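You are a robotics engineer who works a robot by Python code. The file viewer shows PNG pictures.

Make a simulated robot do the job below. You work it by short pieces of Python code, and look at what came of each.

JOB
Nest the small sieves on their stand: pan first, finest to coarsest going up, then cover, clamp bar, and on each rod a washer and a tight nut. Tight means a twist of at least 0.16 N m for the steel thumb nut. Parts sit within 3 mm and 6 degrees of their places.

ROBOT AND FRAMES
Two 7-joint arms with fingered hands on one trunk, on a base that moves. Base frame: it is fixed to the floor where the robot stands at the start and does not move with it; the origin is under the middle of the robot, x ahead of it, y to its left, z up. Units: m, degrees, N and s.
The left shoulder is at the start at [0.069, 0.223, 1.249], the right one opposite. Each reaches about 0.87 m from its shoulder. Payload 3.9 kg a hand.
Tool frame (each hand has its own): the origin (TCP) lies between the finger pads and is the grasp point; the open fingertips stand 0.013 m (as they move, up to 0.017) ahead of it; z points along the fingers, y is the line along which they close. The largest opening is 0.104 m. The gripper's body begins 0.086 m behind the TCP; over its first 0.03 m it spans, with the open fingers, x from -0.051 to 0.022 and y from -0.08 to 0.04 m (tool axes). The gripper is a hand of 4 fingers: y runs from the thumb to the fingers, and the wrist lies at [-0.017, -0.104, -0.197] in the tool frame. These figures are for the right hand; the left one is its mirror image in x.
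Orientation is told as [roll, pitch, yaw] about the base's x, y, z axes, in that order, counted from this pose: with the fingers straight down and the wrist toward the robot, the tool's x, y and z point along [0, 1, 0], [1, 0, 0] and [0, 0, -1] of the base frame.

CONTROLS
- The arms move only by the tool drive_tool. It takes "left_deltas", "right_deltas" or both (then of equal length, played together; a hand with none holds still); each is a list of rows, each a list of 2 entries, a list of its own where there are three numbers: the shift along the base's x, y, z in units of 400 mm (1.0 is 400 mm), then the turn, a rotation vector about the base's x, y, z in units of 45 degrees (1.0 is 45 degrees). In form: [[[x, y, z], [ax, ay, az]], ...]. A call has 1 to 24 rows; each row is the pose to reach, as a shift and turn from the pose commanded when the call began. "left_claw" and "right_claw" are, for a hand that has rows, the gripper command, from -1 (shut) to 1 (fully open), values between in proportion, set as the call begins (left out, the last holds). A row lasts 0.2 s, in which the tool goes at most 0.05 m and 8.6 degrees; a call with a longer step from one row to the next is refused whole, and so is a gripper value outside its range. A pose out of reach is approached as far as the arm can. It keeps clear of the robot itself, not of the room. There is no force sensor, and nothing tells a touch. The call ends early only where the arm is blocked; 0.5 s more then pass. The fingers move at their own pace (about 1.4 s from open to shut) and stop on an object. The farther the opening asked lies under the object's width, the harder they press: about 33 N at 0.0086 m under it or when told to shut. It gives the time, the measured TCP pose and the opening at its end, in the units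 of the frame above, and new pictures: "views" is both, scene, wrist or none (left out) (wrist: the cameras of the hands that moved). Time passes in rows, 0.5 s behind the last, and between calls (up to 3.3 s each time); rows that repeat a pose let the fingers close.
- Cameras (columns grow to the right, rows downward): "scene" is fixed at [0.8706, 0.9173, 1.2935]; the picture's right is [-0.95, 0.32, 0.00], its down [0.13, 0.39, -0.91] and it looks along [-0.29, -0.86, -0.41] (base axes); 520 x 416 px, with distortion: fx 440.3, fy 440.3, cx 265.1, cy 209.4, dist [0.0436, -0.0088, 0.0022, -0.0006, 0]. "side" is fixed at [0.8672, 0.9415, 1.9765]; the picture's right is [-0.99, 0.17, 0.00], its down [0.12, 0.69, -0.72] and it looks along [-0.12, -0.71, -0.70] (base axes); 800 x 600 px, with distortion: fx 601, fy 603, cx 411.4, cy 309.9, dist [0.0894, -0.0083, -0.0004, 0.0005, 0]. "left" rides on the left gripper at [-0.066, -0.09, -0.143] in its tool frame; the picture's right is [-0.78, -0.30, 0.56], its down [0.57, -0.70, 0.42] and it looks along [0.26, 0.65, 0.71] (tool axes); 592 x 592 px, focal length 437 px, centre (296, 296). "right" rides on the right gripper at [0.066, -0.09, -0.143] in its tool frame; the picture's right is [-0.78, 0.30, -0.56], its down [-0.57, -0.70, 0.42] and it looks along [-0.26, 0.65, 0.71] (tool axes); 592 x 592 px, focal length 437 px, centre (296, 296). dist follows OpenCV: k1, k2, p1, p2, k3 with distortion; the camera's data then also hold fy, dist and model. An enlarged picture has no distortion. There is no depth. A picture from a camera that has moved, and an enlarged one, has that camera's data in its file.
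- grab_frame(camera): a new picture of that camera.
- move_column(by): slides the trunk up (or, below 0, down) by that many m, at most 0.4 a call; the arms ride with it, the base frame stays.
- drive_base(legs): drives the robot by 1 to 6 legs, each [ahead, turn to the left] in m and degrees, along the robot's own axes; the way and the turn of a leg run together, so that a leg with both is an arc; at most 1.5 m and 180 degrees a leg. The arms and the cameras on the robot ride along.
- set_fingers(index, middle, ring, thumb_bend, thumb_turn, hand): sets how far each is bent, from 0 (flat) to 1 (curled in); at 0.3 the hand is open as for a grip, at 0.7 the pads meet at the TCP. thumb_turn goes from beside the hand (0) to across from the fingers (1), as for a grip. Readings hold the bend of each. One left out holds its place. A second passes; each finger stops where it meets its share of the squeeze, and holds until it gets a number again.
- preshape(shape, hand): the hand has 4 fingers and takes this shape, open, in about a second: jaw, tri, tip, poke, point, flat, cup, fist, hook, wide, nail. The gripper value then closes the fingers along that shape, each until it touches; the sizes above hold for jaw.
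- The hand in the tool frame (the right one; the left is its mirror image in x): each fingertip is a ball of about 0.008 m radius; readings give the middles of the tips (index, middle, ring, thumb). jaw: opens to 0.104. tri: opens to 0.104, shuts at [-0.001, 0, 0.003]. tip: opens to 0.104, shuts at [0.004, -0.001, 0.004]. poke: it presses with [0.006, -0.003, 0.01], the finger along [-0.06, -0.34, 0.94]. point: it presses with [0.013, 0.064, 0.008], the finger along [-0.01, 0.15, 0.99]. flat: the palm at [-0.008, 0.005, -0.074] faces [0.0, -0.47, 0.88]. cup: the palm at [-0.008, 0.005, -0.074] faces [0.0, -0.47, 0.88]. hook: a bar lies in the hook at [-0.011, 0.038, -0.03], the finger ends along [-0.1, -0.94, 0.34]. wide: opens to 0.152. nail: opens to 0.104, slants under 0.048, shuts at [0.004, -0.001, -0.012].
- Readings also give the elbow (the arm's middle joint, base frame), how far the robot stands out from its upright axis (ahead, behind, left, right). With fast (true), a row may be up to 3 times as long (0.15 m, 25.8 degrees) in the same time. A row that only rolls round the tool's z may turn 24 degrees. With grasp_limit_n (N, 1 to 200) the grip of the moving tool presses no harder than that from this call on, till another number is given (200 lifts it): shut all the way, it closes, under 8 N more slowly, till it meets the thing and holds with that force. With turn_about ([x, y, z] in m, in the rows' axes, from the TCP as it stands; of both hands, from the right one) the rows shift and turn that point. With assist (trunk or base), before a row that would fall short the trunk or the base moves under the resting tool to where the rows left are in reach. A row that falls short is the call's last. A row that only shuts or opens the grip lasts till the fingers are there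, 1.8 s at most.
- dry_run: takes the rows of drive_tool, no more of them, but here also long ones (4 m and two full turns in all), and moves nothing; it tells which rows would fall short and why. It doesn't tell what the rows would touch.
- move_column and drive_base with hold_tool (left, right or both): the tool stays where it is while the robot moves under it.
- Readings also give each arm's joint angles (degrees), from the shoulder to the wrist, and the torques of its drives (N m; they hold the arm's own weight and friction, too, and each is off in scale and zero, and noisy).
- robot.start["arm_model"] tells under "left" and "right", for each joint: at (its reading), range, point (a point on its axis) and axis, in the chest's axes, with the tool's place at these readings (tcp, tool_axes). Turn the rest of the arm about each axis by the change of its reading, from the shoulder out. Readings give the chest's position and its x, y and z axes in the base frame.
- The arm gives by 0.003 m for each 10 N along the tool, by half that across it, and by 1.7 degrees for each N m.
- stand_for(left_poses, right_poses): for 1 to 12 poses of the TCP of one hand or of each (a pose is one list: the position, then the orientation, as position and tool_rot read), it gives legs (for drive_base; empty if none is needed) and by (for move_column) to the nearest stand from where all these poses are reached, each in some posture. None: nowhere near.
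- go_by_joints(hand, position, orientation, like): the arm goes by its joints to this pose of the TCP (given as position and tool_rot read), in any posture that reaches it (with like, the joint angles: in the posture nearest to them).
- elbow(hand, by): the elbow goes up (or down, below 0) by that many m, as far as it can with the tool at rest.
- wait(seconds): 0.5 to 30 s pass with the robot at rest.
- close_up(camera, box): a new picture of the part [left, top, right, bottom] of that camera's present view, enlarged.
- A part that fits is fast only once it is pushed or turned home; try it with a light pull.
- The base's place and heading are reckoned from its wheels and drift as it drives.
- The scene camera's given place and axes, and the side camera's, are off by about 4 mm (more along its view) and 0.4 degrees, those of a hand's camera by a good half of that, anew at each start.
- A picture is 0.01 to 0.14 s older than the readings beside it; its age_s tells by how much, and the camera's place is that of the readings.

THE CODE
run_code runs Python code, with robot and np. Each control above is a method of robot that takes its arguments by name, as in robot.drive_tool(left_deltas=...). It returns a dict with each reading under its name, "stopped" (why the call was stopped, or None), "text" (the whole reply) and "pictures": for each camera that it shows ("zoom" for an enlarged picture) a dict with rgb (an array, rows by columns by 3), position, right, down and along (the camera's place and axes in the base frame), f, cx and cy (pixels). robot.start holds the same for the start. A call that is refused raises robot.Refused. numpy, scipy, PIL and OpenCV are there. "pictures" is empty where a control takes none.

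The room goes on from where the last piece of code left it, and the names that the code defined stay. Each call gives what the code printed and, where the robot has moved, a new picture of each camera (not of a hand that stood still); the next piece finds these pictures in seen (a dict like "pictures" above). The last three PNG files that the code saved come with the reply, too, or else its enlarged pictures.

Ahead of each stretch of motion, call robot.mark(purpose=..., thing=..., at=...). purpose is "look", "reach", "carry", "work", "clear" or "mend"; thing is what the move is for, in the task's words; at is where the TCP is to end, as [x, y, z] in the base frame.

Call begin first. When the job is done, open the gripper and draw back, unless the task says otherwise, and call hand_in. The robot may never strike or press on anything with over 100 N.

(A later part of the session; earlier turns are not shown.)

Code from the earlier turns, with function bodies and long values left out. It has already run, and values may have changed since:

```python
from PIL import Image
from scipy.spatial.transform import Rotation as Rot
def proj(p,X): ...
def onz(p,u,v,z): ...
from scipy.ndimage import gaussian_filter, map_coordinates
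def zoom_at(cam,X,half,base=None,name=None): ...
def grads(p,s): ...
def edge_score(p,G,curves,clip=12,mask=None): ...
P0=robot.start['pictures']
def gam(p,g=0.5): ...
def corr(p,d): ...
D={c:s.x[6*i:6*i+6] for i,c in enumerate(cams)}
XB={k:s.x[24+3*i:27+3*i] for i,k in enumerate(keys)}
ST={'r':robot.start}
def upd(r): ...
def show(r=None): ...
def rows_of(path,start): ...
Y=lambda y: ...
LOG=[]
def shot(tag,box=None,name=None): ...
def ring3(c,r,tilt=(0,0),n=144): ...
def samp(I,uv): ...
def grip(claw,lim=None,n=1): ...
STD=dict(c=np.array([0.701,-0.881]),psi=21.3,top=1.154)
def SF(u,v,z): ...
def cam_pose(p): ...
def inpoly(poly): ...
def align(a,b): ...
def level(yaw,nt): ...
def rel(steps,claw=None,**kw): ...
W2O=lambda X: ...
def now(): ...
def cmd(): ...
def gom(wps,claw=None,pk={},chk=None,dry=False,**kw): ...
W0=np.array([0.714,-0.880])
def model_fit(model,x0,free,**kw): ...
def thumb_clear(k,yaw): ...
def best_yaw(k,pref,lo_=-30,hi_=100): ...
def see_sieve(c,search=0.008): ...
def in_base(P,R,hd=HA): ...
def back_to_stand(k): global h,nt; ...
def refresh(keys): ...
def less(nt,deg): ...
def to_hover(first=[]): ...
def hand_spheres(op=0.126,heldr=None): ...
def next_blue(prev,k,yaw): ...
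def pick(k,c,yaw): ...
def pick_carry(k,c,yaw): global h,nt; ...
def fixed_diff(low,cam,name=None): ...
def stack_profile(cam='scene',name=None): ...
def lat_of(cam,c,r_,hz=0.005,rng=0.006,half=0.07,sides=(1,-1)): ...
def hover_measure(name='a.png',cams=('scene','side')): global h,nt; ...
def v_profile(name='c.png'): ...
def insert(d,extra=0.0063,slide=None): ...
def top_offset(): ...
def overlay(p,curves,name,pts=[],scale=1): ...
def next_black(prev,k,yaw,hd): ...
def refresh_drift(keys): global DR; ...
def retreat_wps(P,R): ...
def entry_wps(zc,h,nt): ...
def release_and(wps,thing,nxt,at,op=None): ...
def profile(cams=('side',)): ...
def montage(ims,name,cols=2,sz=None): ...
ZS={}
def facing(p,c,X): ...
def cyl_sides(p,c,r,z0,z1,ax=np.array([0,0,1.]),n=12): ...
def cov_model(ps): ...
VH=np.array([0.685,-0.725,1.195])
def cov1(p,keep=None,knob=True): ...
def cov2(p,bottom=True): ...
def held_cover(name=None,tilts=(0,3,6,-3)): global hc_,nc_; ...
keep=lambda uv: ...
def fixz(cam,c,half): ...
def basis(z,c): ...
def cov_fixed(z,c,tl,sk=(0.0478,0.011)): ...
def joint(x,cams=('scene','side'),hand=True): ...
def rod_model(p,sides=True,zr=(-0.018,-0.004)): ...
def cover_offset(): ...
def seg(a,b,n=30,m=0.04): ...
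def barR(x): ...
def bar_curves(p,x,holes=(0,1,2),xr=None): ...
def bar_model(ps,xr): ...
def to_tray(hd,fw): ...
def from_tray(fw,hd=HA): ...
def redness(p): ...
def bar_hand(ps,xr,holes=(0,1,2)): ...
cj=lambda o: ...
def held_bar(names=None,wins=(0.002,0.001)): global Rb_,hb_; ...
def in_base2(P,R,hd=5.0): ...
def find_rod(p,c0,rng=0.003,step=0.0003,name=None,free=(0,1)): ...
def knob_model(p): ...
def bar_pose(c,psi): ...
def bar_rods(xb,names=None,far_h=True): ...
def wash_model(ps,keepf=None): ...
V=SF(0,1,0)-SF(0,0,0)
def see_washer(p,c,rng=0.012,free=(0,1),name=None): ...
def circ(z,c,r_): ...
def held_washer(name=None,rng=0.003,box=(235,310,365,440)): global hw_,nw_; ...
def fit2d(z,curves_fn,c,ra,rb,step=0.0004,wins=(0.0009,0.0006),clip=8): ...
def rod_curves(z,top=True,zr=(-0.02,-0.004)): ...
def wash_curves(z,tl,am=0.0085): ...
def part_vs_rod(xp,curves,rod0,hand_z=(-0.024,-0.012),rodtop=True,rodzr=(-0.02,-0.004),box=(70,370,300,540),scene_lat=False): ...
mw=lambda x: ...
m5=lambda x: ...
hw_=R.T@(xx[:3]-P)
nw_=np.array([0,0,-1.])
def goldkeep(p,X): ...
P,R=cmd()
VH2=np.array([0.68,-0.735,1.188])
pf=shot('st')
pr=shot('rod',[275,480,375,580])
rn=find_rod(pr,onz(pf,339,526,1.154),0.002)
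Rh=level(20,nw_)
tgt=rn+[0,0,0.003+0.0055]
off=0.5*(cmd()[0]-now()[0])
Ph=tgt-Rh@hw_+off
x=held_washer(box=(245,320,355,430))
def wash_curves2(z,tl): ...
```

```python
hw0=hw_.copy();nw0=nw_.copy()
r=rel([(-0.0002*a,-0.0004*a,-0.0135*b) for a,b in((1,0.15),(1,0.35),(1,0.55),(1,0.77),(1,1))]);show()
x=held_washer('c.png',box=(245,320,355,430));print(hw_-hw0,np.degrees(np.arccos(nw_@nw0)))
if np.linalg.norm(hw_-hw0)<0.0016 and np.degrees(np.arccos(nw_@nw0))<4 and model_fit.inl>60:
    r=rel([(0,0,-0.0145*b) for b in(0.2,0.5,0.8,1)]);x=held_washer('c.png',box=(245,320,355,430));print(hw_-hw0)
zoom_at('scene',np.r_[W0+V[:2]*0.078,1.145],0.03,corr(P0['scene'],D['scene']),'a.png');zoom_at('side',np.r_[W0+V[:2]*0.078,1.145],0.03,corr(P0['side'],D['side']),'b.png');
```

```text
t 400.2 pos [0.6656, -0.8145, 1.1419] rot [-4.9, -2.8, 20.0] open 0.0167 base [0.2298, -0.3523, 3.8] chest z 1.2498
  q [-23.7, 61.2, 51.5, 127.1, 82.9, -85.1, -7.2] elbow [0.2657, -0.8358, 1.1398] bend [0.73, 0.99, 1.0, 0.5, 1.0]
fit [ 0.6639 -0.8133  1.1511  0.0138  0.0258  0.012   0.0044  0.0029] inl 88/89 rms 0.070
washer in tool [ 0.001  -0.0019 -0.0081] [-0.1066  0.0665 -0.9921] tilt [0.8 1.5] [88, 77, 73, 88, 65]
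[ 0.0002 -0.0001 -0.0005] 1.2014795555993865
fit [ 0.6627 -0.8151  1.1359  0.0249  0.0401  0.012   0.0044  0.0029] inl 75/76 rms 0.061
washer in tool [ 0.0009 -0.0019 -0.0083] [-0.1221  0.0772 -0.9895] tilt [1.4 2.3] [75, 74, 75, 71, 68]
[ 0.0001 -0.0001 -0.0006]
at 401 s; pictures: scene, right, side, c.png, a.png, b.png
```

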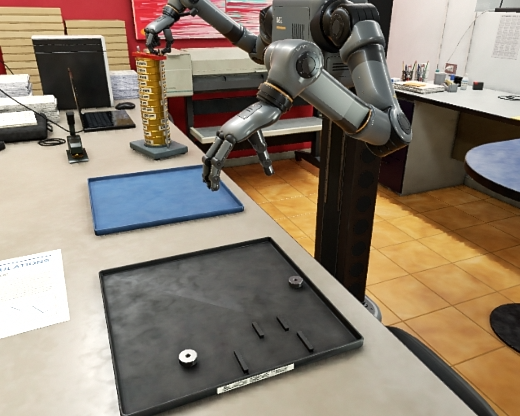

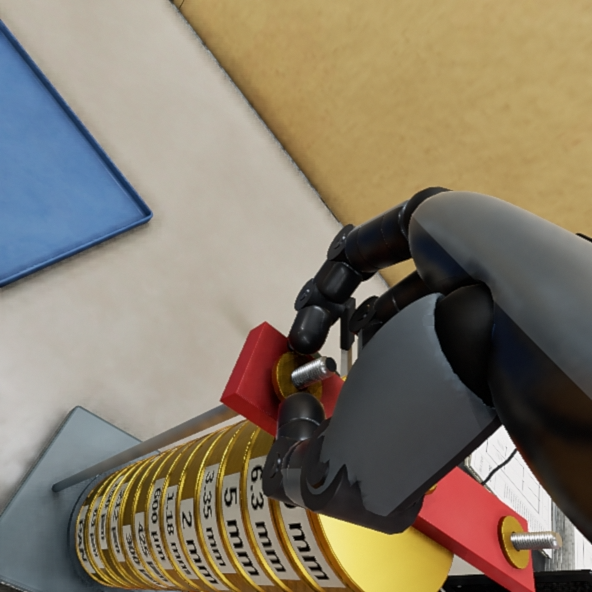

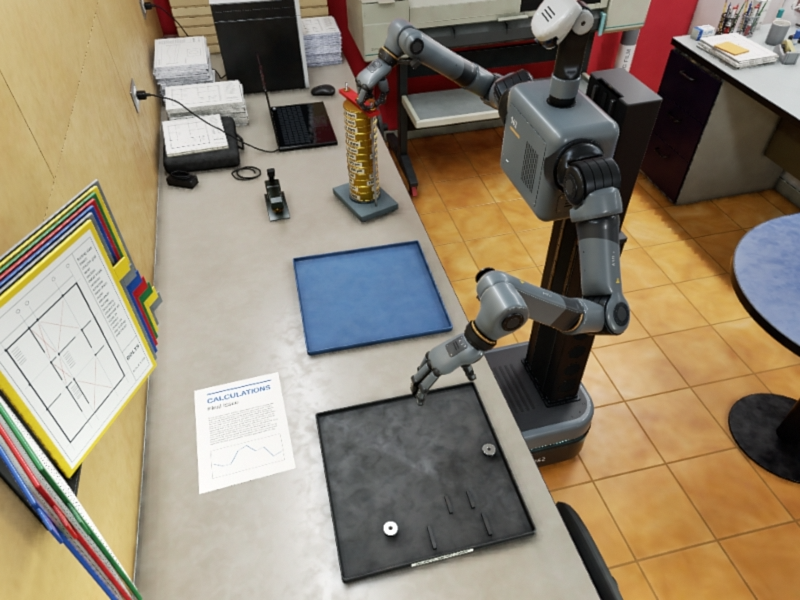

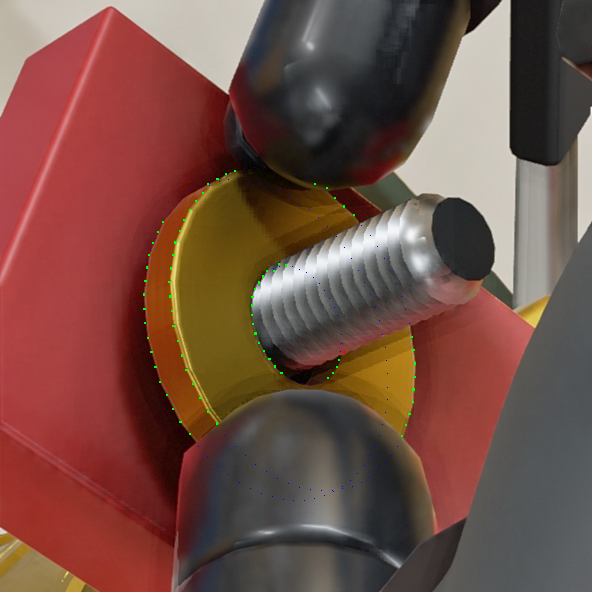

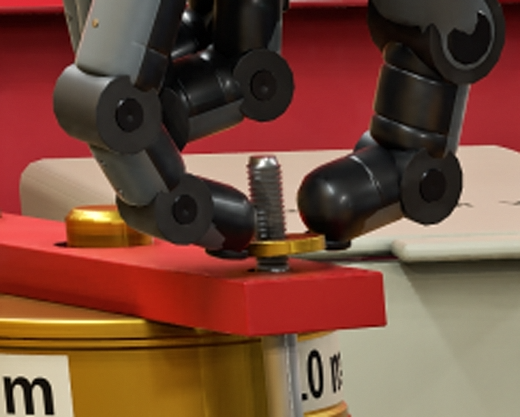

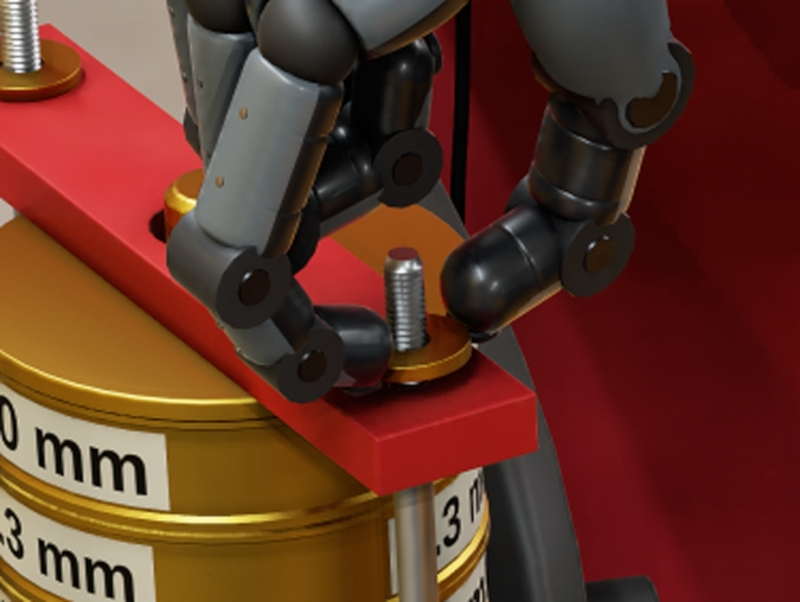

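```python
robot.mark(purpose='clear',thing='second washer',at=list(map(float,VH)))
r=grip(cj(0.037));show()
zoom_at('scene',np.r_[W0+V[:2]*0.078,1.14],0.03,corr(P0['scene'],D['scene']),'a.png')
st=cmd()
def sweep(Pt,y0,y1,step=15,pre=None):
    n=int(abs(y1-y0)/step);ys=y0+np.sign(y1-y0)*step*np.arange(1,n+1)
    path=(pre or [])+[(Pt,Y(y0))]
    # rotation vectors are given from the start pose, so unwrap them for long turns
    rows=rows_of(path,st)+[rows_of([(Pt,Y(y))],st)[0] for y in ys]
    t=robot.dry_run(right_deltas=rows[:24])['text'];return t,ys
for dzt in(0,0.12,0.23):
  for k,v in(('near',0.078),('far',-0.078)):
    Pt=SF(0,v,1.15-dzt)
    for y1 in(190,-150):
        t,ys=sweep(Pt,20,y1,10);print(dzt,k,y1,t.split('\n')[0][:260])
```

```text
t 402.7 pos [0.6649, -0.8148, 1.1279] rot [-4.9, -2.8, 20.0] open 0.0373 base [0.2298, -0.3523, 3.8] chest z 1.2483
  q [-24.4, 59.8, 49.9, 127.6, 81.4, -83.6, -7.9] elbow [0.2598, -0.8335, 1.1326] bend [0.67, 0.93, 0.95, 0.46, 1.0]
0 near 190 every row is in reach
0 near -150 every row is in reach
0 far 190 right hand would fall short: row 8, 9, 10, 11, 12, 13, 14, 15, 16, 17, 18 (row 8: joint 6 at its end (1 is at the shoulder); short by 0.001 m and 9.0 degrees; another posture of the arm reaches the last pose; with assist the robot looks for a place from which 
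0 far -150 every row is in reach
0.12 near 190 every row is in reach
0.12 near -150 right hand would fall short: row 18 (row 18: joint 6, 7 at its end (1 is at the shoulder); short by 0.002 m and 10.0 degrees; another posture of the arm reaches the last pose; with assist the robot looks for a place from which the rows are in reach)
0.12 far 190 right hand would fall short: row 9, 10, 11, 12, 13, 14, 15, 16, 17, 18 (row 9: joint 6 at its end (1 is at the shoulder); short by 0.002 m and 11.0 degrees; another posture of the arm reaches the last pose; with assist the robot looks for a place from which th
0.12 far -150 every row is in reach
0.23 near 190 every row is in reach
0.23 near -150 every row is in reach
0.23 far 190 right hand would fall short: row 7, 8, 9, 10, 11, 12, 13, 14, 15, 16, 17, 18 (row 7: the arm is stretched; short by 0.001 m and 5.0 degrees; another posture of the arm reaches the last pose; with assist the robot looks for a place from which the rows are in re
0.23 far -150 every row is in reach
at 403 s; pictures: scene, right, side, a.png
```

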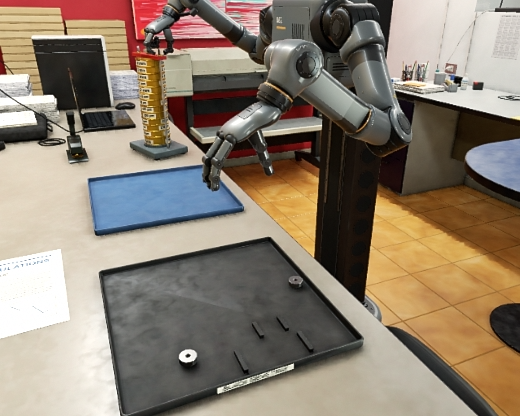

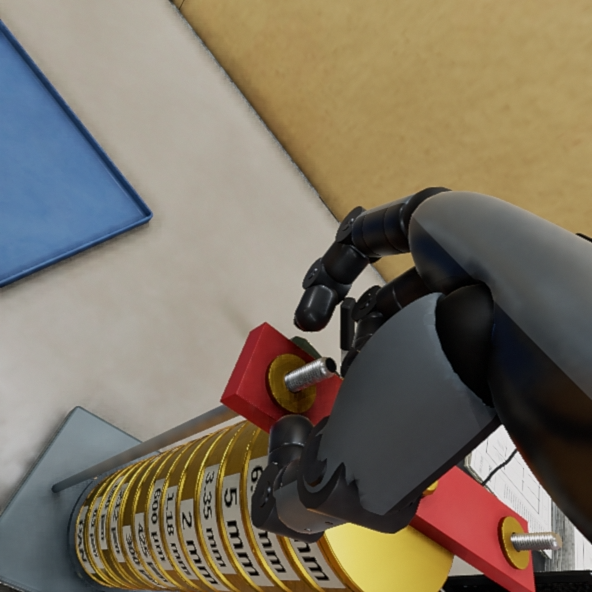

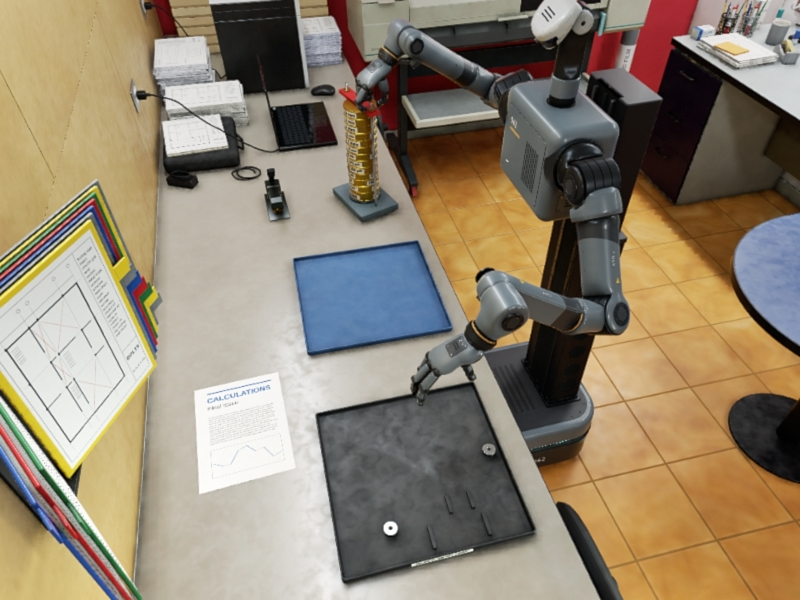

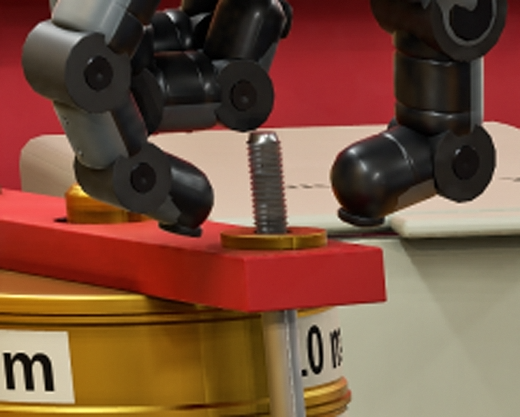

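```python
def gon(c,Rc,ph,tl=(0,0),m=5,n=12):
    Rm=Rot.from_rotvec([tl[0],tl[1],0]).as_matrix();a=ph+np.arange(n+1)*2*np.pi/n;Vx=np.c_[Rc*np.cos(a),Rc*np.sin(a),0*a]@Rm.T+c
    return [seg(Vx[i],Vx[i+1],m,0.18) for i in range(n)],Vx
def nut_model(ps,xr,keepf=None,hole=True):
    # x: centre of top(3), tilt(2), phase, corner radius, head height, hole radius
    def m(x):
        M=[];ax=Rot.from_rotvec([x[3],x[4],0]).apply([0,0,1]);S,_=gon(x[:3],x[6],x[5],x[3:5]);Sr,_=gon(xr[:3],xr[6],xr[5],xr[3:5])
        for p in ps:
            for X,Xr in zip(S,Sr):
                f=facing(p,xr[:3],Xr[2:3])[0];k=np.ones(len(X),bool) if keepf is None else keepf(p,Xr)
                if k.sum()>=2:M.append((p,X,lambda uv,X,k=k:k,False))
                k=np.ones(len(X),bool) if keepf is None else keepf(p,Xr-ax*xr[7])
                if f>0.3 and k.sum()>=2:M.append((p,X-ax*x[7],lambda uv,X,k=k:k,False))
            if hole:
                X=ring3(x[:3],x[8],x[3:5],n=36);k=np.ones(36,bool) if keepf is None else keepf(p,ring3(xr[:3],xr[8],xr[3:5],n=36));M.append((p,X,lambda uv,X,k=k:k,True))
        return M
    return m
XN={}
for k in('nut2','nut1'):
    ps=[gam(ZS[k,c],0.6) for c in('scene','side')];Gs=[grads(p,1.5) for p in ps]
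    ph=max(np.radians(np.arange(0,30,2.)),key=lambda a:sum(edge_score(p,G_,gon(XB[k],0.0153,a)[0]) for p,G_ in zip(ps,Gs)))
    x0=np.r_[XB[k],0,0,ph,0.0153,0.0105,0.0048]
    XN[k]=model_fit(nut_model(ps,x0),x0,[0,1,2,5,6,7,8],wins=(0.0015,0.001,0.0006),names=['t0.png','t1.png']);print(np.degrees(XN[k][5]))
    montage([np.array(Image.open(n)) for n in('t0.png','t1.png')],'a.png' if k=='nut2' else 'b.png',2,(600,460))
p=[q for q in LOG if q['tag']=='wn'][-1];Image.fromarray(gam(p,0.45)['rgb']).save('c.png')
```

```text
fit [0.5526 0.1975 0.7731 0.     0.     0.2049 0.0152 0.0099 0.0043] inl 195/242 rms 0.123
11.739068018927432
fit [0.8056 0.3448 0.7721 0.     0.     0.0721 0.015  0.01   0.0043] inl 233/242 rms 0.090
4.12915982091182
at 403 s; pictures: t1.png, b.png, c.png
```

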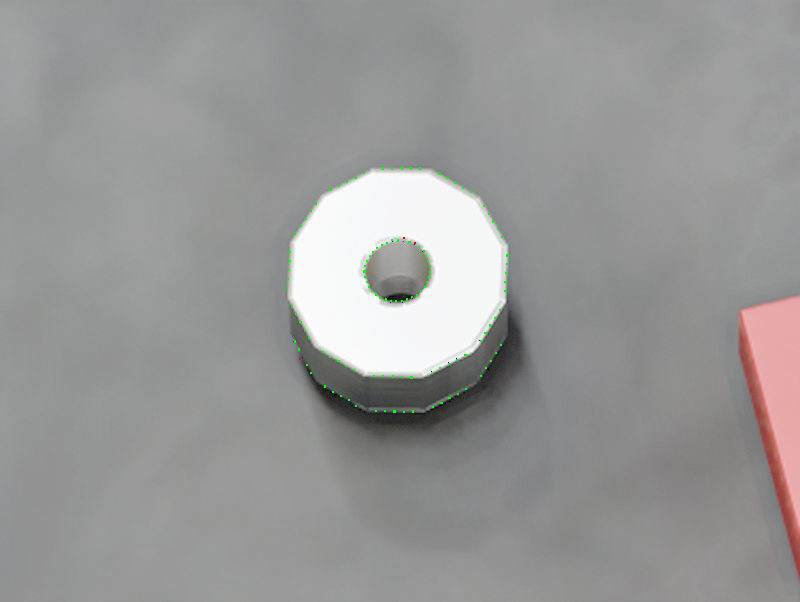

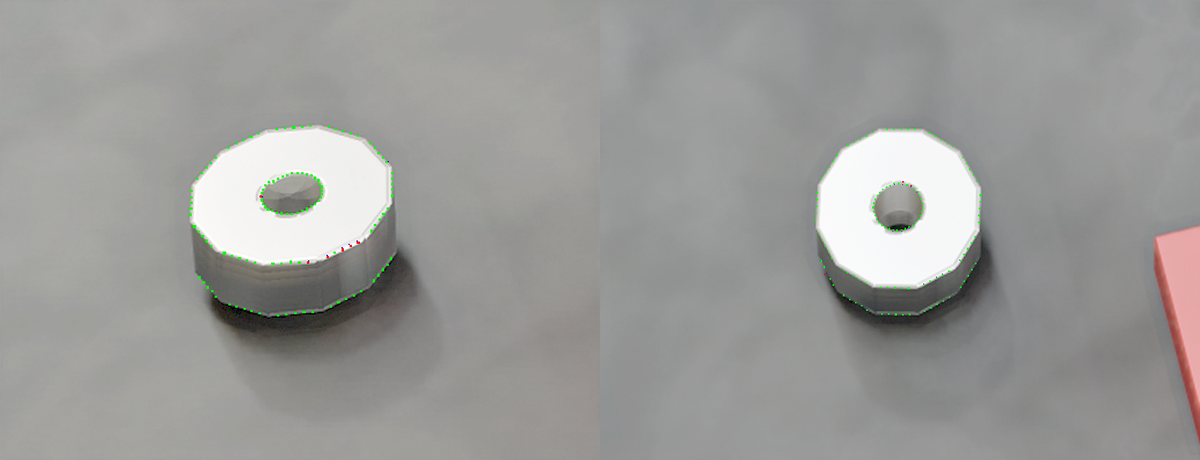

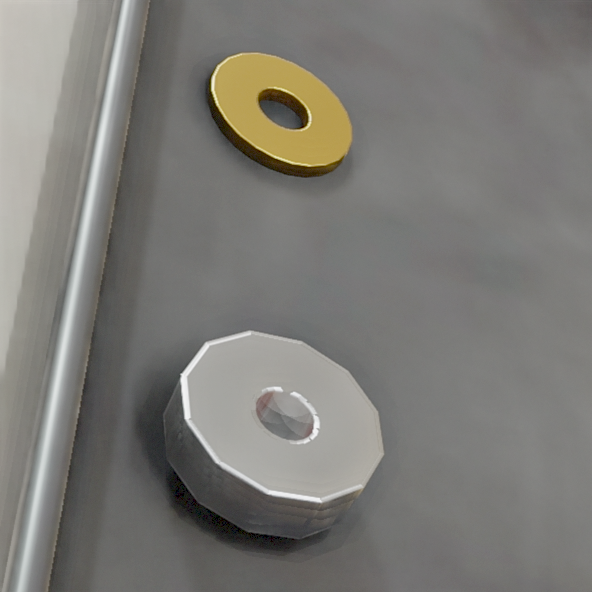

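```python
XB['nut2']=np.array([0.5526,0.1975,0.7726]);XB['nut1']=np.array([0.8056,0.3448,0.7724]);ND=np.array([0.0151,0.010,0.0043])
P,R=cmd();g=W2O(XB['nut2'])+[0.003,-0.011,0.0]
robot.mark(purpose='reach',thing='first nut',at=list(map(float,g)))
W=[(P+[0,0,0.045],R,0.02),(VH2,Y(20))]
gom(W,pk=dict(startv=0.25,v=0.04));show()
assert not ST['r'].get('stopped')
zoom_at('scene',np.r_[W0,1.135],0.055,corr(P0['scene'],D['scene']),'c.png')
to_tray(69,0);show()
assert not ST['r'].get('stopped')
r=upd(robot.preshape(shape='tri',hand='right'))
gom([(g+[0.02,-0.035,0.11],Y(85),0.05),(g+[0.0,0,0.04],Y(85))],claw=cj(0.044),pk=dict(v=0.048));show();print(ST['r']['right_fingertips'])
p=shot('nut',[170,330,320,480],'a.png')
```

```text
t 404.3 pos [0.68, -0.7352, 1.1873] rot [-0.1, -0.1, 20.2] open 0.0373 base [0.2298, -0.3523, 3.8] chest z 1.2479
  q [-17.0, 72.9, 47.7, 129.5, 90.4, -87.2, 9.5] elbow [0.3022, -0.8544, 1.188] bend [0.67, 0.93, 0.95, 0.46, 1.0]
t 407.7 pos [0.7621, -0.0951, 1.1873] rot [0.0, -0.1, 86.1] open 0.0373 base [0.2277, -0.3497, 70.1] chest z 1.2479
  q [-17.0, 72.7, 47.7, 129.6, 90.3, -87.2, 9.4] elbow [0.7159, -0.4893, 1.183] bend [0.67, 0.93, 0.95, 0.46, 1.0]
t 411.9 pos [0.5663, 0.1883, 0.8142] rot [-0.2, 0.0, 85.0] open 0.0436 base [0.2277, -0.3497, 70.1] chest z 1.2479
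  q [30.6, 37.8, -51.3, 89.8, 24.0, -51.8, 41.2] elbow [0.6549, -0.2542, 1.057] bend [0.53, 0.53, 0.95, 0.53, 1.0]
[[0.0105, 0.0295, 0.0038], [-0.0104, 0.03, 0.003], [-0.0302, -0.0066, -0.0544], [0.0, -0.0301, 0.0028]]
at 412 s; pictures: scene, right, left, side, c.png, a.png
```

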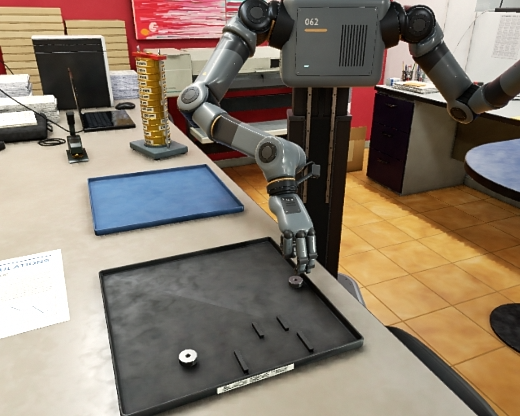

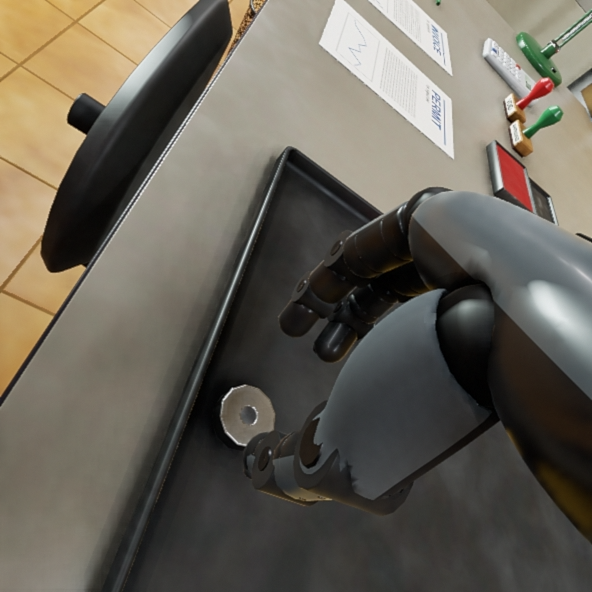

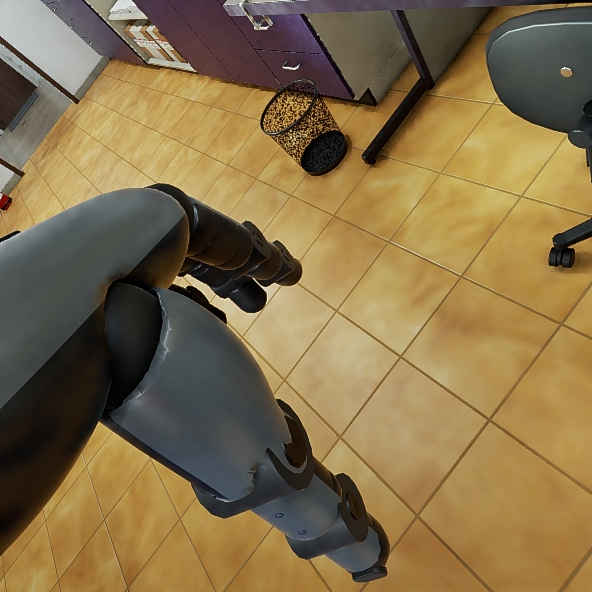

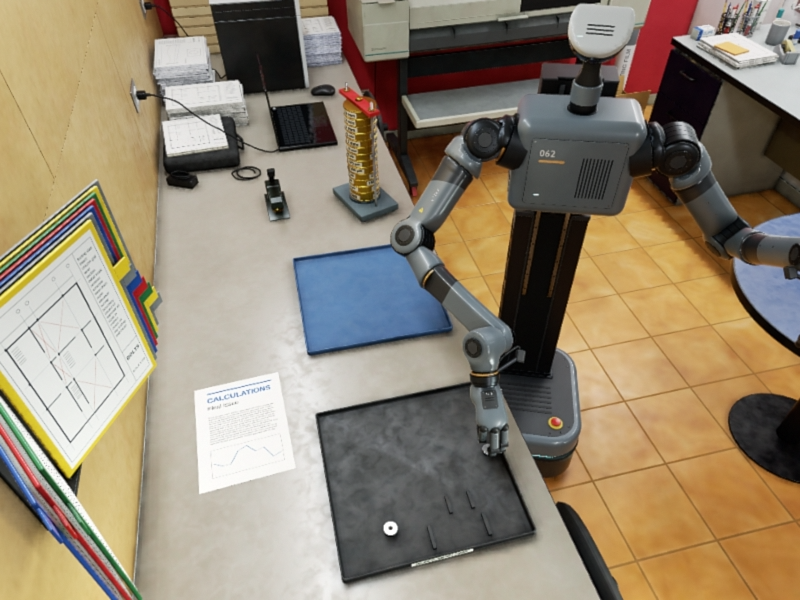

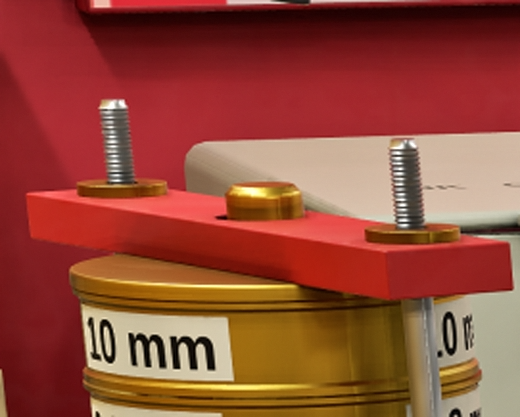

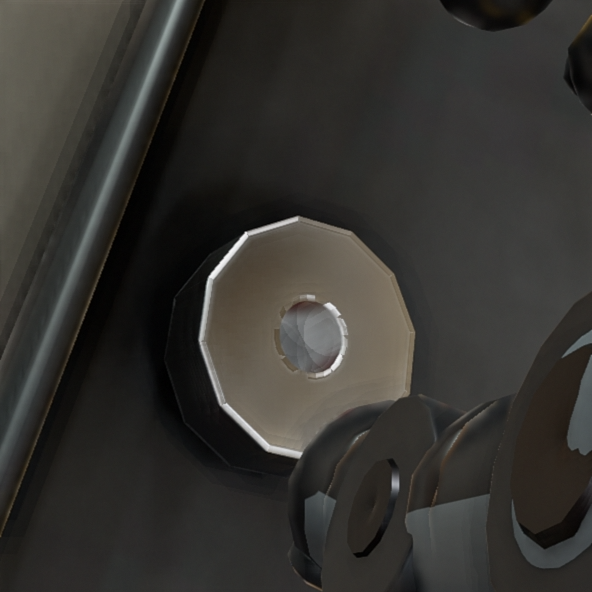

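```python
def see_nut(p,c,rng=0.002,name=None,keepf=None,ph0=None,tl=(0,0),free=(0,1,2,5)):
    q=gam(p,0.6);Gd=grads(q,1.8);g_=np.arange(-rng,rng+1e-6,0.0005);best=(0,)
    for ph in(np.radians(np.arange(0,30,5.)) if ph0 is None else [ph0]):
        X=np.vstack(gon(c,ND[0],ph,tl)[0]);X=X if keepf is None else X[keepf(p,X)]
        best=max(best,max((edge_score(q,Gd,[X+[a,b,0]]),a,b,ph) for a in g_ for b in g_))
    x0=np.r_[c+[best[1],best[2],0],tl,best[3],ND];kf=None if keepf is None else (lambda q_,X:keepf(p,X))
    x=model_fit(nut_model([q],x0,kf),x0,[0,1,5],wins=(0.0008,0.0005),quiet=True)
    return model_fit(nut_model([q],x,kf),x,list(free),wins=(0.0004,0.0003),names=[name] if name else None)
c0=onz(p,310,337,0.7722);xn=see_nut(p,c0,0.001,free=(0,1,5));xn3=see_nut(p,xn[:3],0.0005,'a.png',ph0=xn[5]);print(np.degrees(xn3[5]),now()[0],cmd()[0])
c=0.5*(xn[:3]+xn3[:3]);yawn=np.degrees(xn3[5])+15;yawn+=30*round((85-yawn)/30);HN=np.array([-0.0014,-0.0002,-0.0035])
off=0.5*(cmd()[0]-now()[0]);gp=c-Y(yawn)@HN+off;print(gp,off,yawn)
assert abs(xn3[2]-0.7722)<0.003
gom([(gp+[0,0,0.026],Y(yawn),0.008),(gp,Y(yawn))],pk=dict(v=0.018))
r=grip(-1,20,n=3);show();print(r['right_fingertips'])
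p=shot('nut',[230,310,370,450],'b.png');zoom_at('scene',XB['nut2'],0.035,corr(P0['scene'],D['scene']),'c.png');
```

```text
fit [0.5715 0.1864 0.7722 0.     0.     0.472  0.0151 0.01   0.0043] inl 109/111 rms 0.054
fit [0.5718 0.1867 0.7715 0.     0.     0.47   0.0151 0.01   0.0043] inl 112/112 rms 0.059
26.931472273556544 [0.5668 0.1875 0.816 ] [0.5658 0.19   0.8125]
[0.5699 0.1884 0.7666] [-0.0005  0.0012 -0.0017] 71.93147227355655
t 415.3 pos [0.5727, 0.1878, 0.7669] rot [0.3, 0.0, 72.0] open 0.0203 base [0.2277, -0.3497, 70.1] chest z 1.2479
  q [27.5, 30.1, -50.6, 80.3, 11.4, -52.1, 54.6] elbow [0.6192, -0.254, 1.0276] bend [0.63, 0.66, 0.97, 0.6, 1.0]
[[0.0081, 0.0164, 0.0038], [-0.0107, 0.0139, 0.003], [-0.0295, -0.0071, -0.0558], [-0.0003, -0.0209, 0.0017]]
at 415 s; pictures: scene, right, side, a.png, b.png, c.png
```

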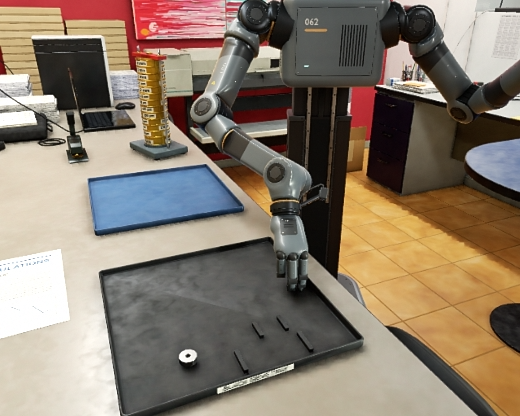

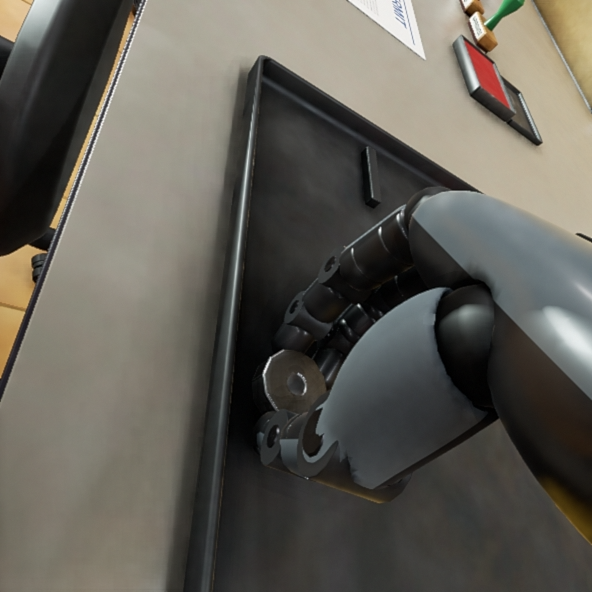

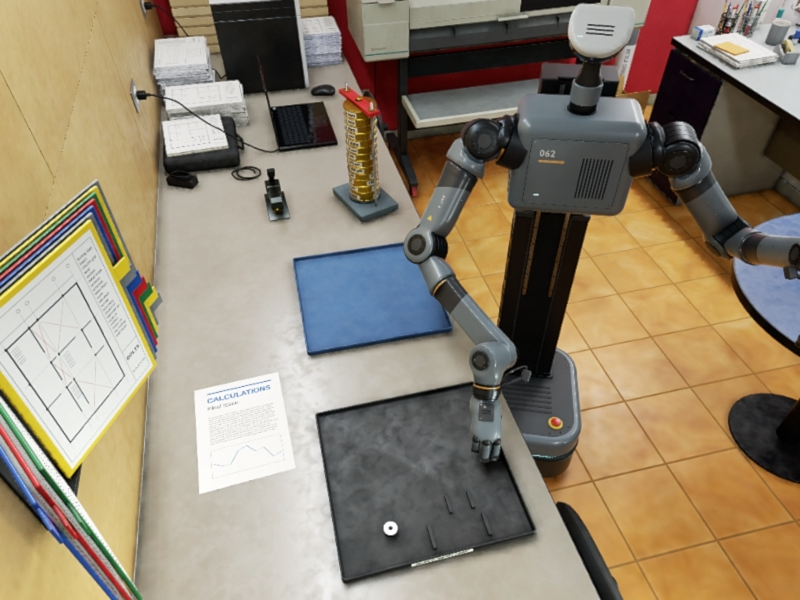

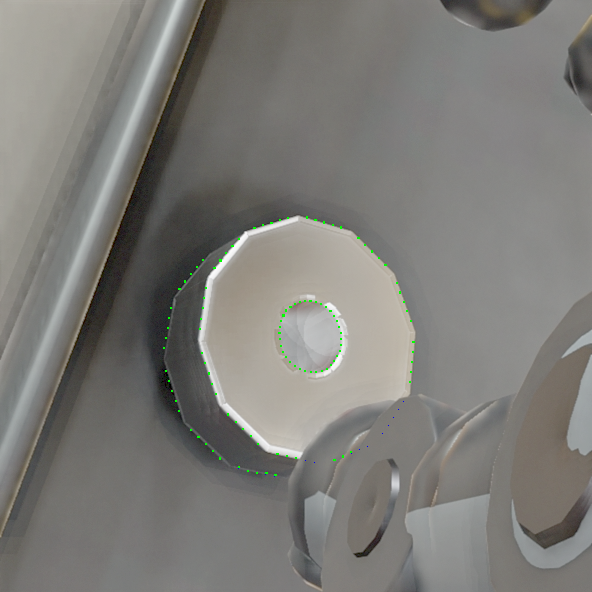

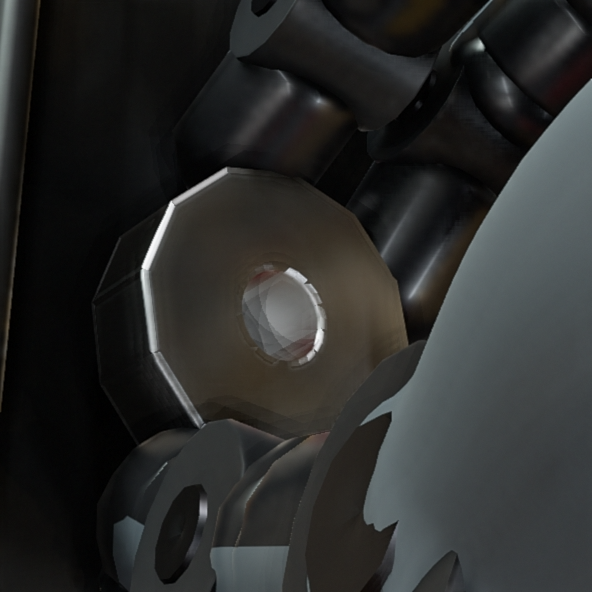

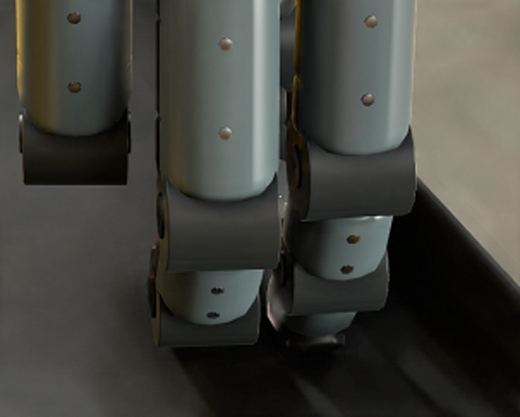

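```python
def fullpix(p,X):
    P,R=cam_pose(p);return proj(dict(position=p['position'],right=p['right'],down=p['down'],along=p['along'],f=437.,cx=296.,cy=296.),X)
THUMB=np.array([(250,440),(255,415),(268,406),(286,405),(300,409),(310,402),(326,386),(340,365),(380,365),(380,480),(250,480)],np.float32)
def not_thumb(p,X,poly=None): return ~inpoly(THUMB if poly is None else poly)(fullpix(p,X))
hn_=HN.copy();nn_=np.array([0,0,-1.]);phn_=None
def held_nut(name=None,rng=0.003,ph_search=False,keepf=not_thumb):
    global hn_,nn_,en_
    p=shot('hn',[235,320,355,440]);P,R=cam_pose(p);tl=Rot.from_matrix(align([0,0,1],R@nn_)).as_rotvec()[:2];e=R@en_;ph=np.arctan2(e[1],e[0])
    x=see_nut(p,P+R@hn_,rng,None,keepf,None if ph_search else ph,tl,free=(0,1,2,5))
    q=gam(p,0.6);x=model_fit(nut_model([q],x,lambda q_,X:keepf(p,X)),x,[0,1,2,3,4,5],wins=(0.0006,0.0004,0.0003),names=[name] if name else None)
    Rn=Rot.from_rotvec([x[3],x[4],0]).as_matrix();hn_=R.T@(x[:3]-P);nn_=R.T@Rn[:,2];en_=R.T@Rn@np.array([np.cos(x[5]),np.sin(x[5]),0]);held_nut.p=p;held_nut.x=x
    print('nut in tool',hn_,nn_,'tilt',np.degrees(x[3:5]).round(1),'phase in tool',round(np.degrees(np.arctan2(en_[0],en_[1]))%30,1),'world',round(np.degrees(x[5])%30,1));return x
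en_=now()[1].T@np.array([np.cos(xn3[5]),np.sin(xn3[5]),0])
x=held_nut('a.png')
assert model_fit.inl>50
robot.mark(purpose='carry',thing='first nut',at=list(map(float,SF(0,-0.078,1.16))))
P,R=cmd();VH3=np.array([0.68,-0.735,1.2])
gom([(P+[0.005,0,0.06],R,0.03),in_base2(VH3,Y(20))],pk=dict(startv=0.2,acc=0.3,v=0.046));show();print(ST['r']['right_fingertips'])
assert not ST['r'].get('stopped') and ST['r']['right_opening']>0.014
from_tray(0,6.0);show();print(ST['r']['right_fingertips'])
x=held_nut('b.png')
```

```text
fit [ 0.5708  0.1856  0.7709 -0.0025  0.0057  0.4761  0.0151  0.01    0.0043] inl 82/85 rms 0.099
fit [ 0.5711  0.186   0.7702 -0.0147 -0.0281  0.4616  0.0151  0.01    0.0043] inl 86/86 rms 0.056
nut in tool [-0.0003 -0.0015 -0.0036] [ 0.036   0.0012 -0.9994] tilt [-0.8 -1.6] phase in tool 14.4 world 26.4
t 419.0 pos [0.7659, -0.1009, 1.2018] rot [-0.1, -0.4, 85.0] open 0.017 base [0.2277, -0.3498, 70.1] chest z 1.2479
  q [-13.1, 71.3, 48.2, 128.9, 89.9, -91.4, 9.9] elbow [0.7187, -0.4803, 1.1773] bend [0.63, 0.66, 1.0, 0.61, 1.0]
[[0.0081, 0.0164, 0.0038], [-0.0108, 0.0122, 0.0025], [-0.0303, -0.0053, -0.0642], [0.0001, -0.0201, 0.0034]]
t 422.7 pos [0.6795, -0.7396, 1.2006] rot [-0.1, -0.2, 19.4] open 0.0162 base [0.2257, -0.3508, 4.5] chest z 1.2479
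  q [-13.1, 71.4, 48.1, 128.8, 89.8, -91.4, 9.9] elbow [0.3143, -0.8515, 1.1759] bend [0.63, 0.67, 1.0, 0.61, 1.0]
[[0.0081, 0.0164, 0.0038], [-0.0108, 0.0122, 0.0025], [-0.0303, -0.0053, -0.0642], [0.0013, -0.0198, 0.0037]]
fit [ 0.6788 -0.7397  1.2036 -0.035  -0.0168 -0.4662  0.0151  0.01    0.0043] inl 81/83 rms 0.094
fit [ 0.6789 -0.7398  1.2034 -0.063  -0.025  -0.4738  0.0151  0.01    0.0043] inl 83/84 rms 0.068
nut in tool [-0.0003 -0.0007 -0.0029] [ 0.065   0.0028 -0.9979] tilt [-3.6 -1.4] phase in tool 13.5 world 2.9
at 423 s; pictures: scene, right, left, side, a.png, b.png
```

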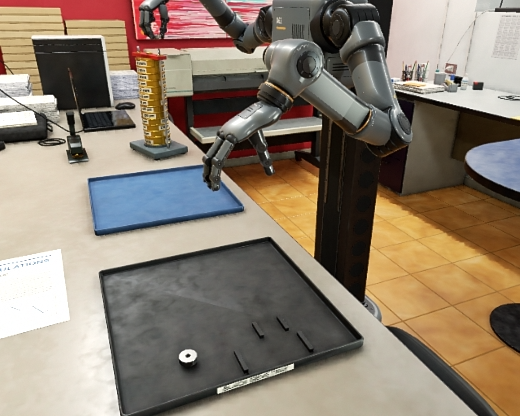

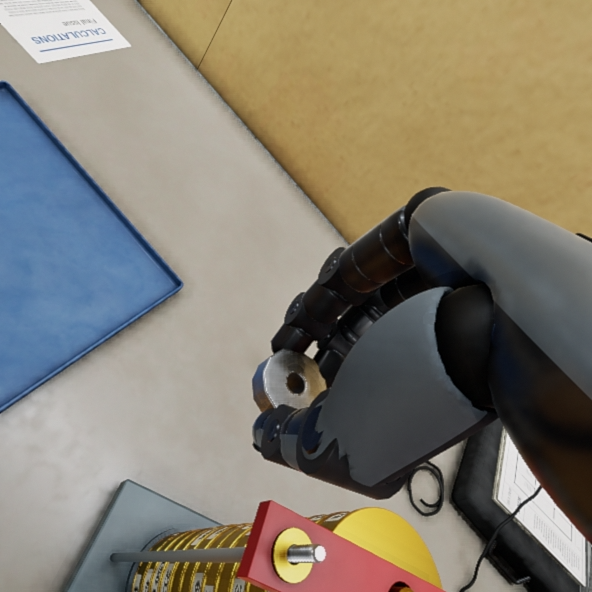

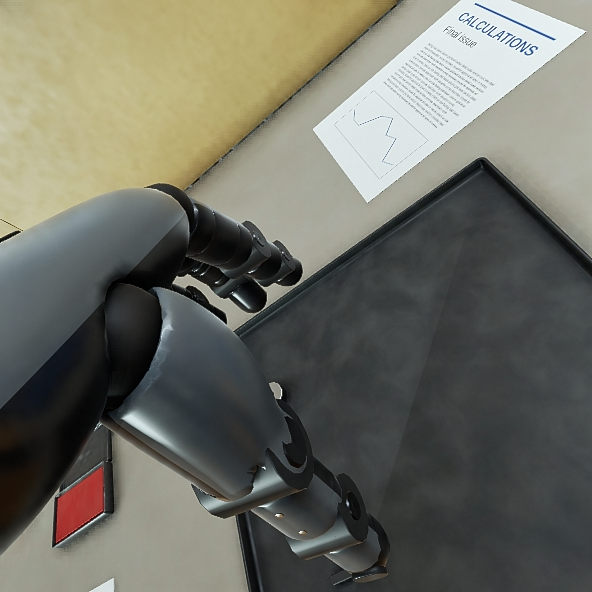

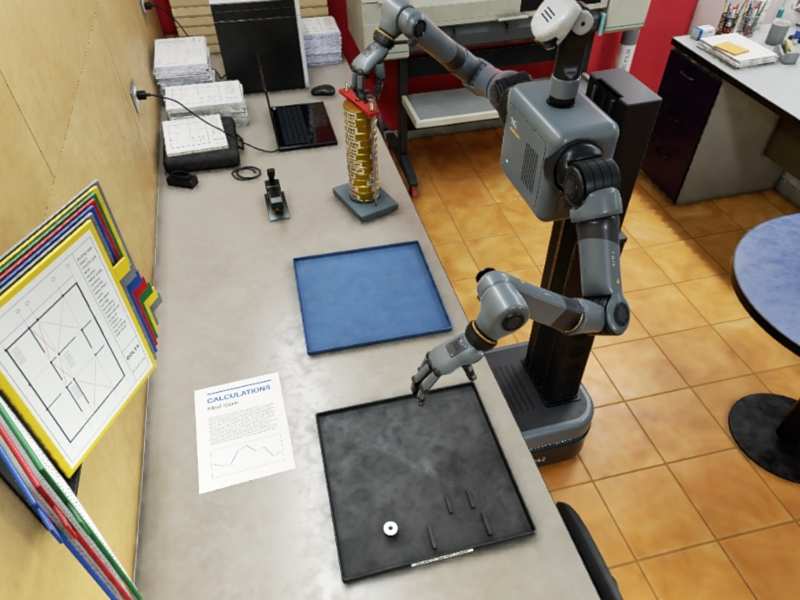

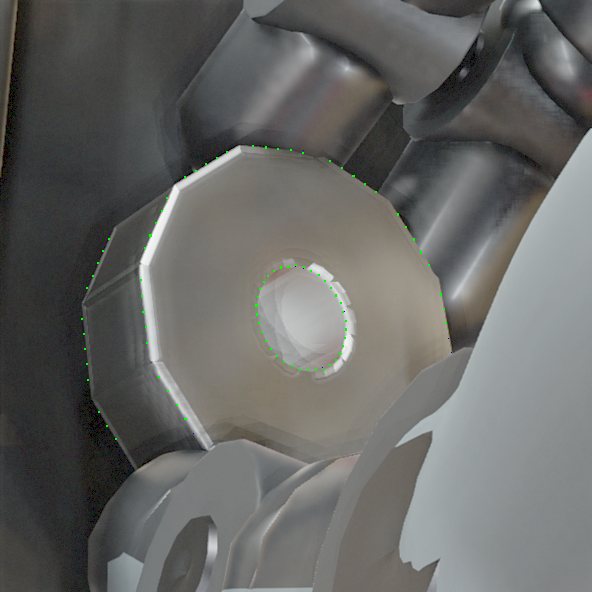

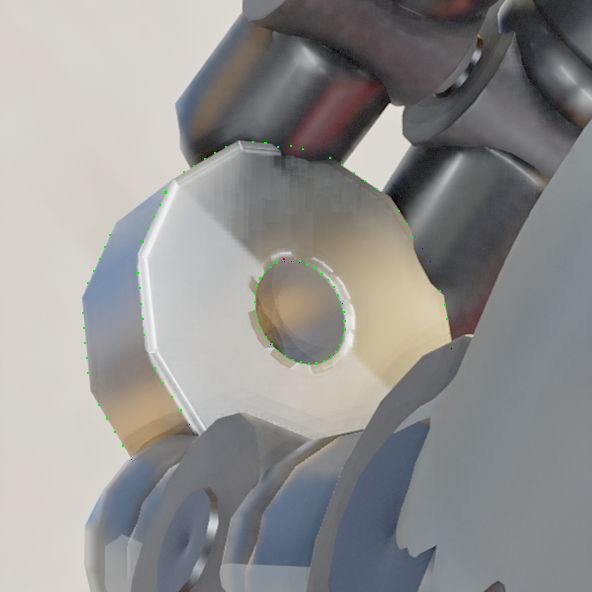

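```python
pf=shot('st');pr=shot('rod',[255,492,355,592]);rn=find_rod(pr,onz(pf,319,553,1.154),0.002);print(rn,SF(0,0.0779,1.154));STD['c']=(rn-V*0.0779)[:2]
ims=[]
for cam in('scene','side'):
    z=fixz(cam,x[:3]-[-0.008,0,0.004],0.022);ims.append(gam(z,0.7)['rgb'])
Image.fromarray(ims[0]).resize((1040,832),Image.LANCZOS).save('a.png');Image.fromarray(ims[1]).save('b.png')
```

```text
fit [ 0.6647 -0.8133  1.154   0.003   0.0039] inl 72/72 rms 0.034
[ 0.6647 -0.8132  1.154 ] [ 0.6641 -0.8143  1.154 ]
at 423 s; pictures: a.png, b.png
```

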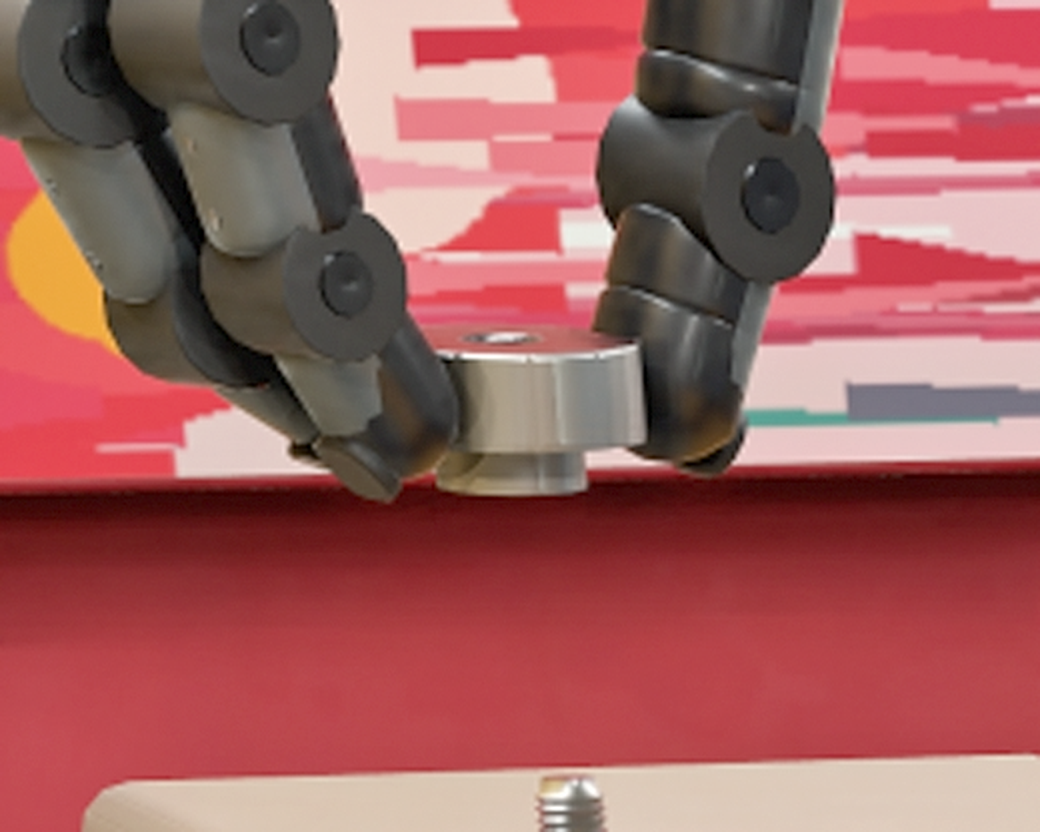

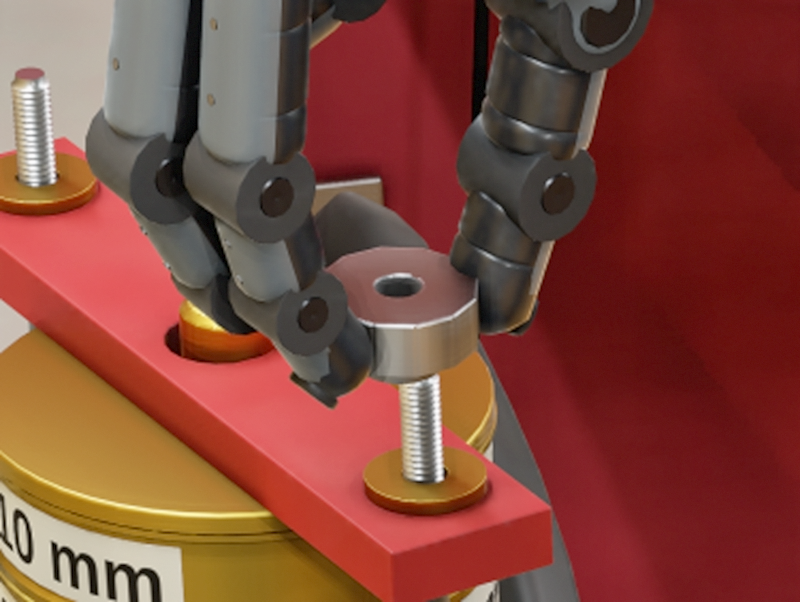

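```python
HUB=np.array([0.0078,0.015])
def nut_fixed(z,xr,lo=-0.0135,hi=0.004):
    "edges of the nut that a fixed camera sees between the index finger and the thumb"
    e1,e2,v=basis(z,xr[:3]);Sr,Vr=gon(xr[:3],ND[0],xr[5],xr[3:5]);low=abs(v[2])<0.2
    def f(x):
        ax=Rot.from_rotvec([x[3],x[4],0]).apply([0,0,1]);S,Vx=gon(x[:3],ND[0],x[5],x[3:5]);M=[]
        for X,Xr in zip(S,Sr):
            fc=facing(z,xr[:3],Xr[2:3])[0];a=(Xr[2]-xr[:3])@e1
            if fc>0.15 and lo<a<hi:M+=[(z,X,None,False),(z,X-ax*ND[1],None,False)]
            if fc<-0.3 and -0.009<a<0.008:M.append((z,X,None,False))
        if low:
            X=ring3(x[:3]-ax*HUB[1],HUB[0],x[3:5],n=40);Xr=ring3(xr[:3],HUB[0],n=40);k=facing(z,xr[:3],Xr)>0.2;M.append((z,X,lambda uv,X,k=k:k,True))
            M+=[(z,X,None,False) for X in cyl_sides(z,x[:3],HUB[0],-0.0143,-0.0115,ax,n=6)]
        else:M.append((z,ring3(x[:3],ND[2],x[3:5],n=32),None,True))
        return M
    return f
def nut_joint(x,names=None):
    p=held_nut.p;q=gam(p,0.6);mh=nut_model([q],x,lambda q_,X:not_thumb(p,X));F=[];o=[]
    for cam in('scene','side'):
        z=fixz(cam,x[:3]-[-0.008,0,0.012],0.026);f=nut_fixed(z,x);s,_,n=fit2d(z,lambda c:f(x),x[:3],(-0.012,0.01),(-0.006,0.009),0.0005);F.append((z,f,basis(z,x[:3])));o+=list(s)
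    def m(y):
        M=mh(np.r_[y[:6],ND])
        for i,(z,f,(e1,e2,v)) in enumerate(F):M+=f(np.r_[y[:3]+e1*y[6+2*i]+e2*y[7+2*i],y[3:6]])
        return M
    y=model_fit(m,np.r_[x[:6],o],list(range(10)),wins=(0.0008,0.0005,0.0004),fs=0.12,names=names);print('tilt',np.degrees(y[3:5]).round(2));nut_joint.F=F;return y
y=nut_joint(x,['c.png','a.png','b.png'])
```

```text
fit [ 0.6787 -0.7397  1.2038 -0.0582 -0.0127 -0.4761  0.0016  0.0036  0.0015 -0.0009] inl 227/236 rms 0.086
tilt [-3.34 -0.73]
at 423 s; pictures: c.png, a.png, b.png
```

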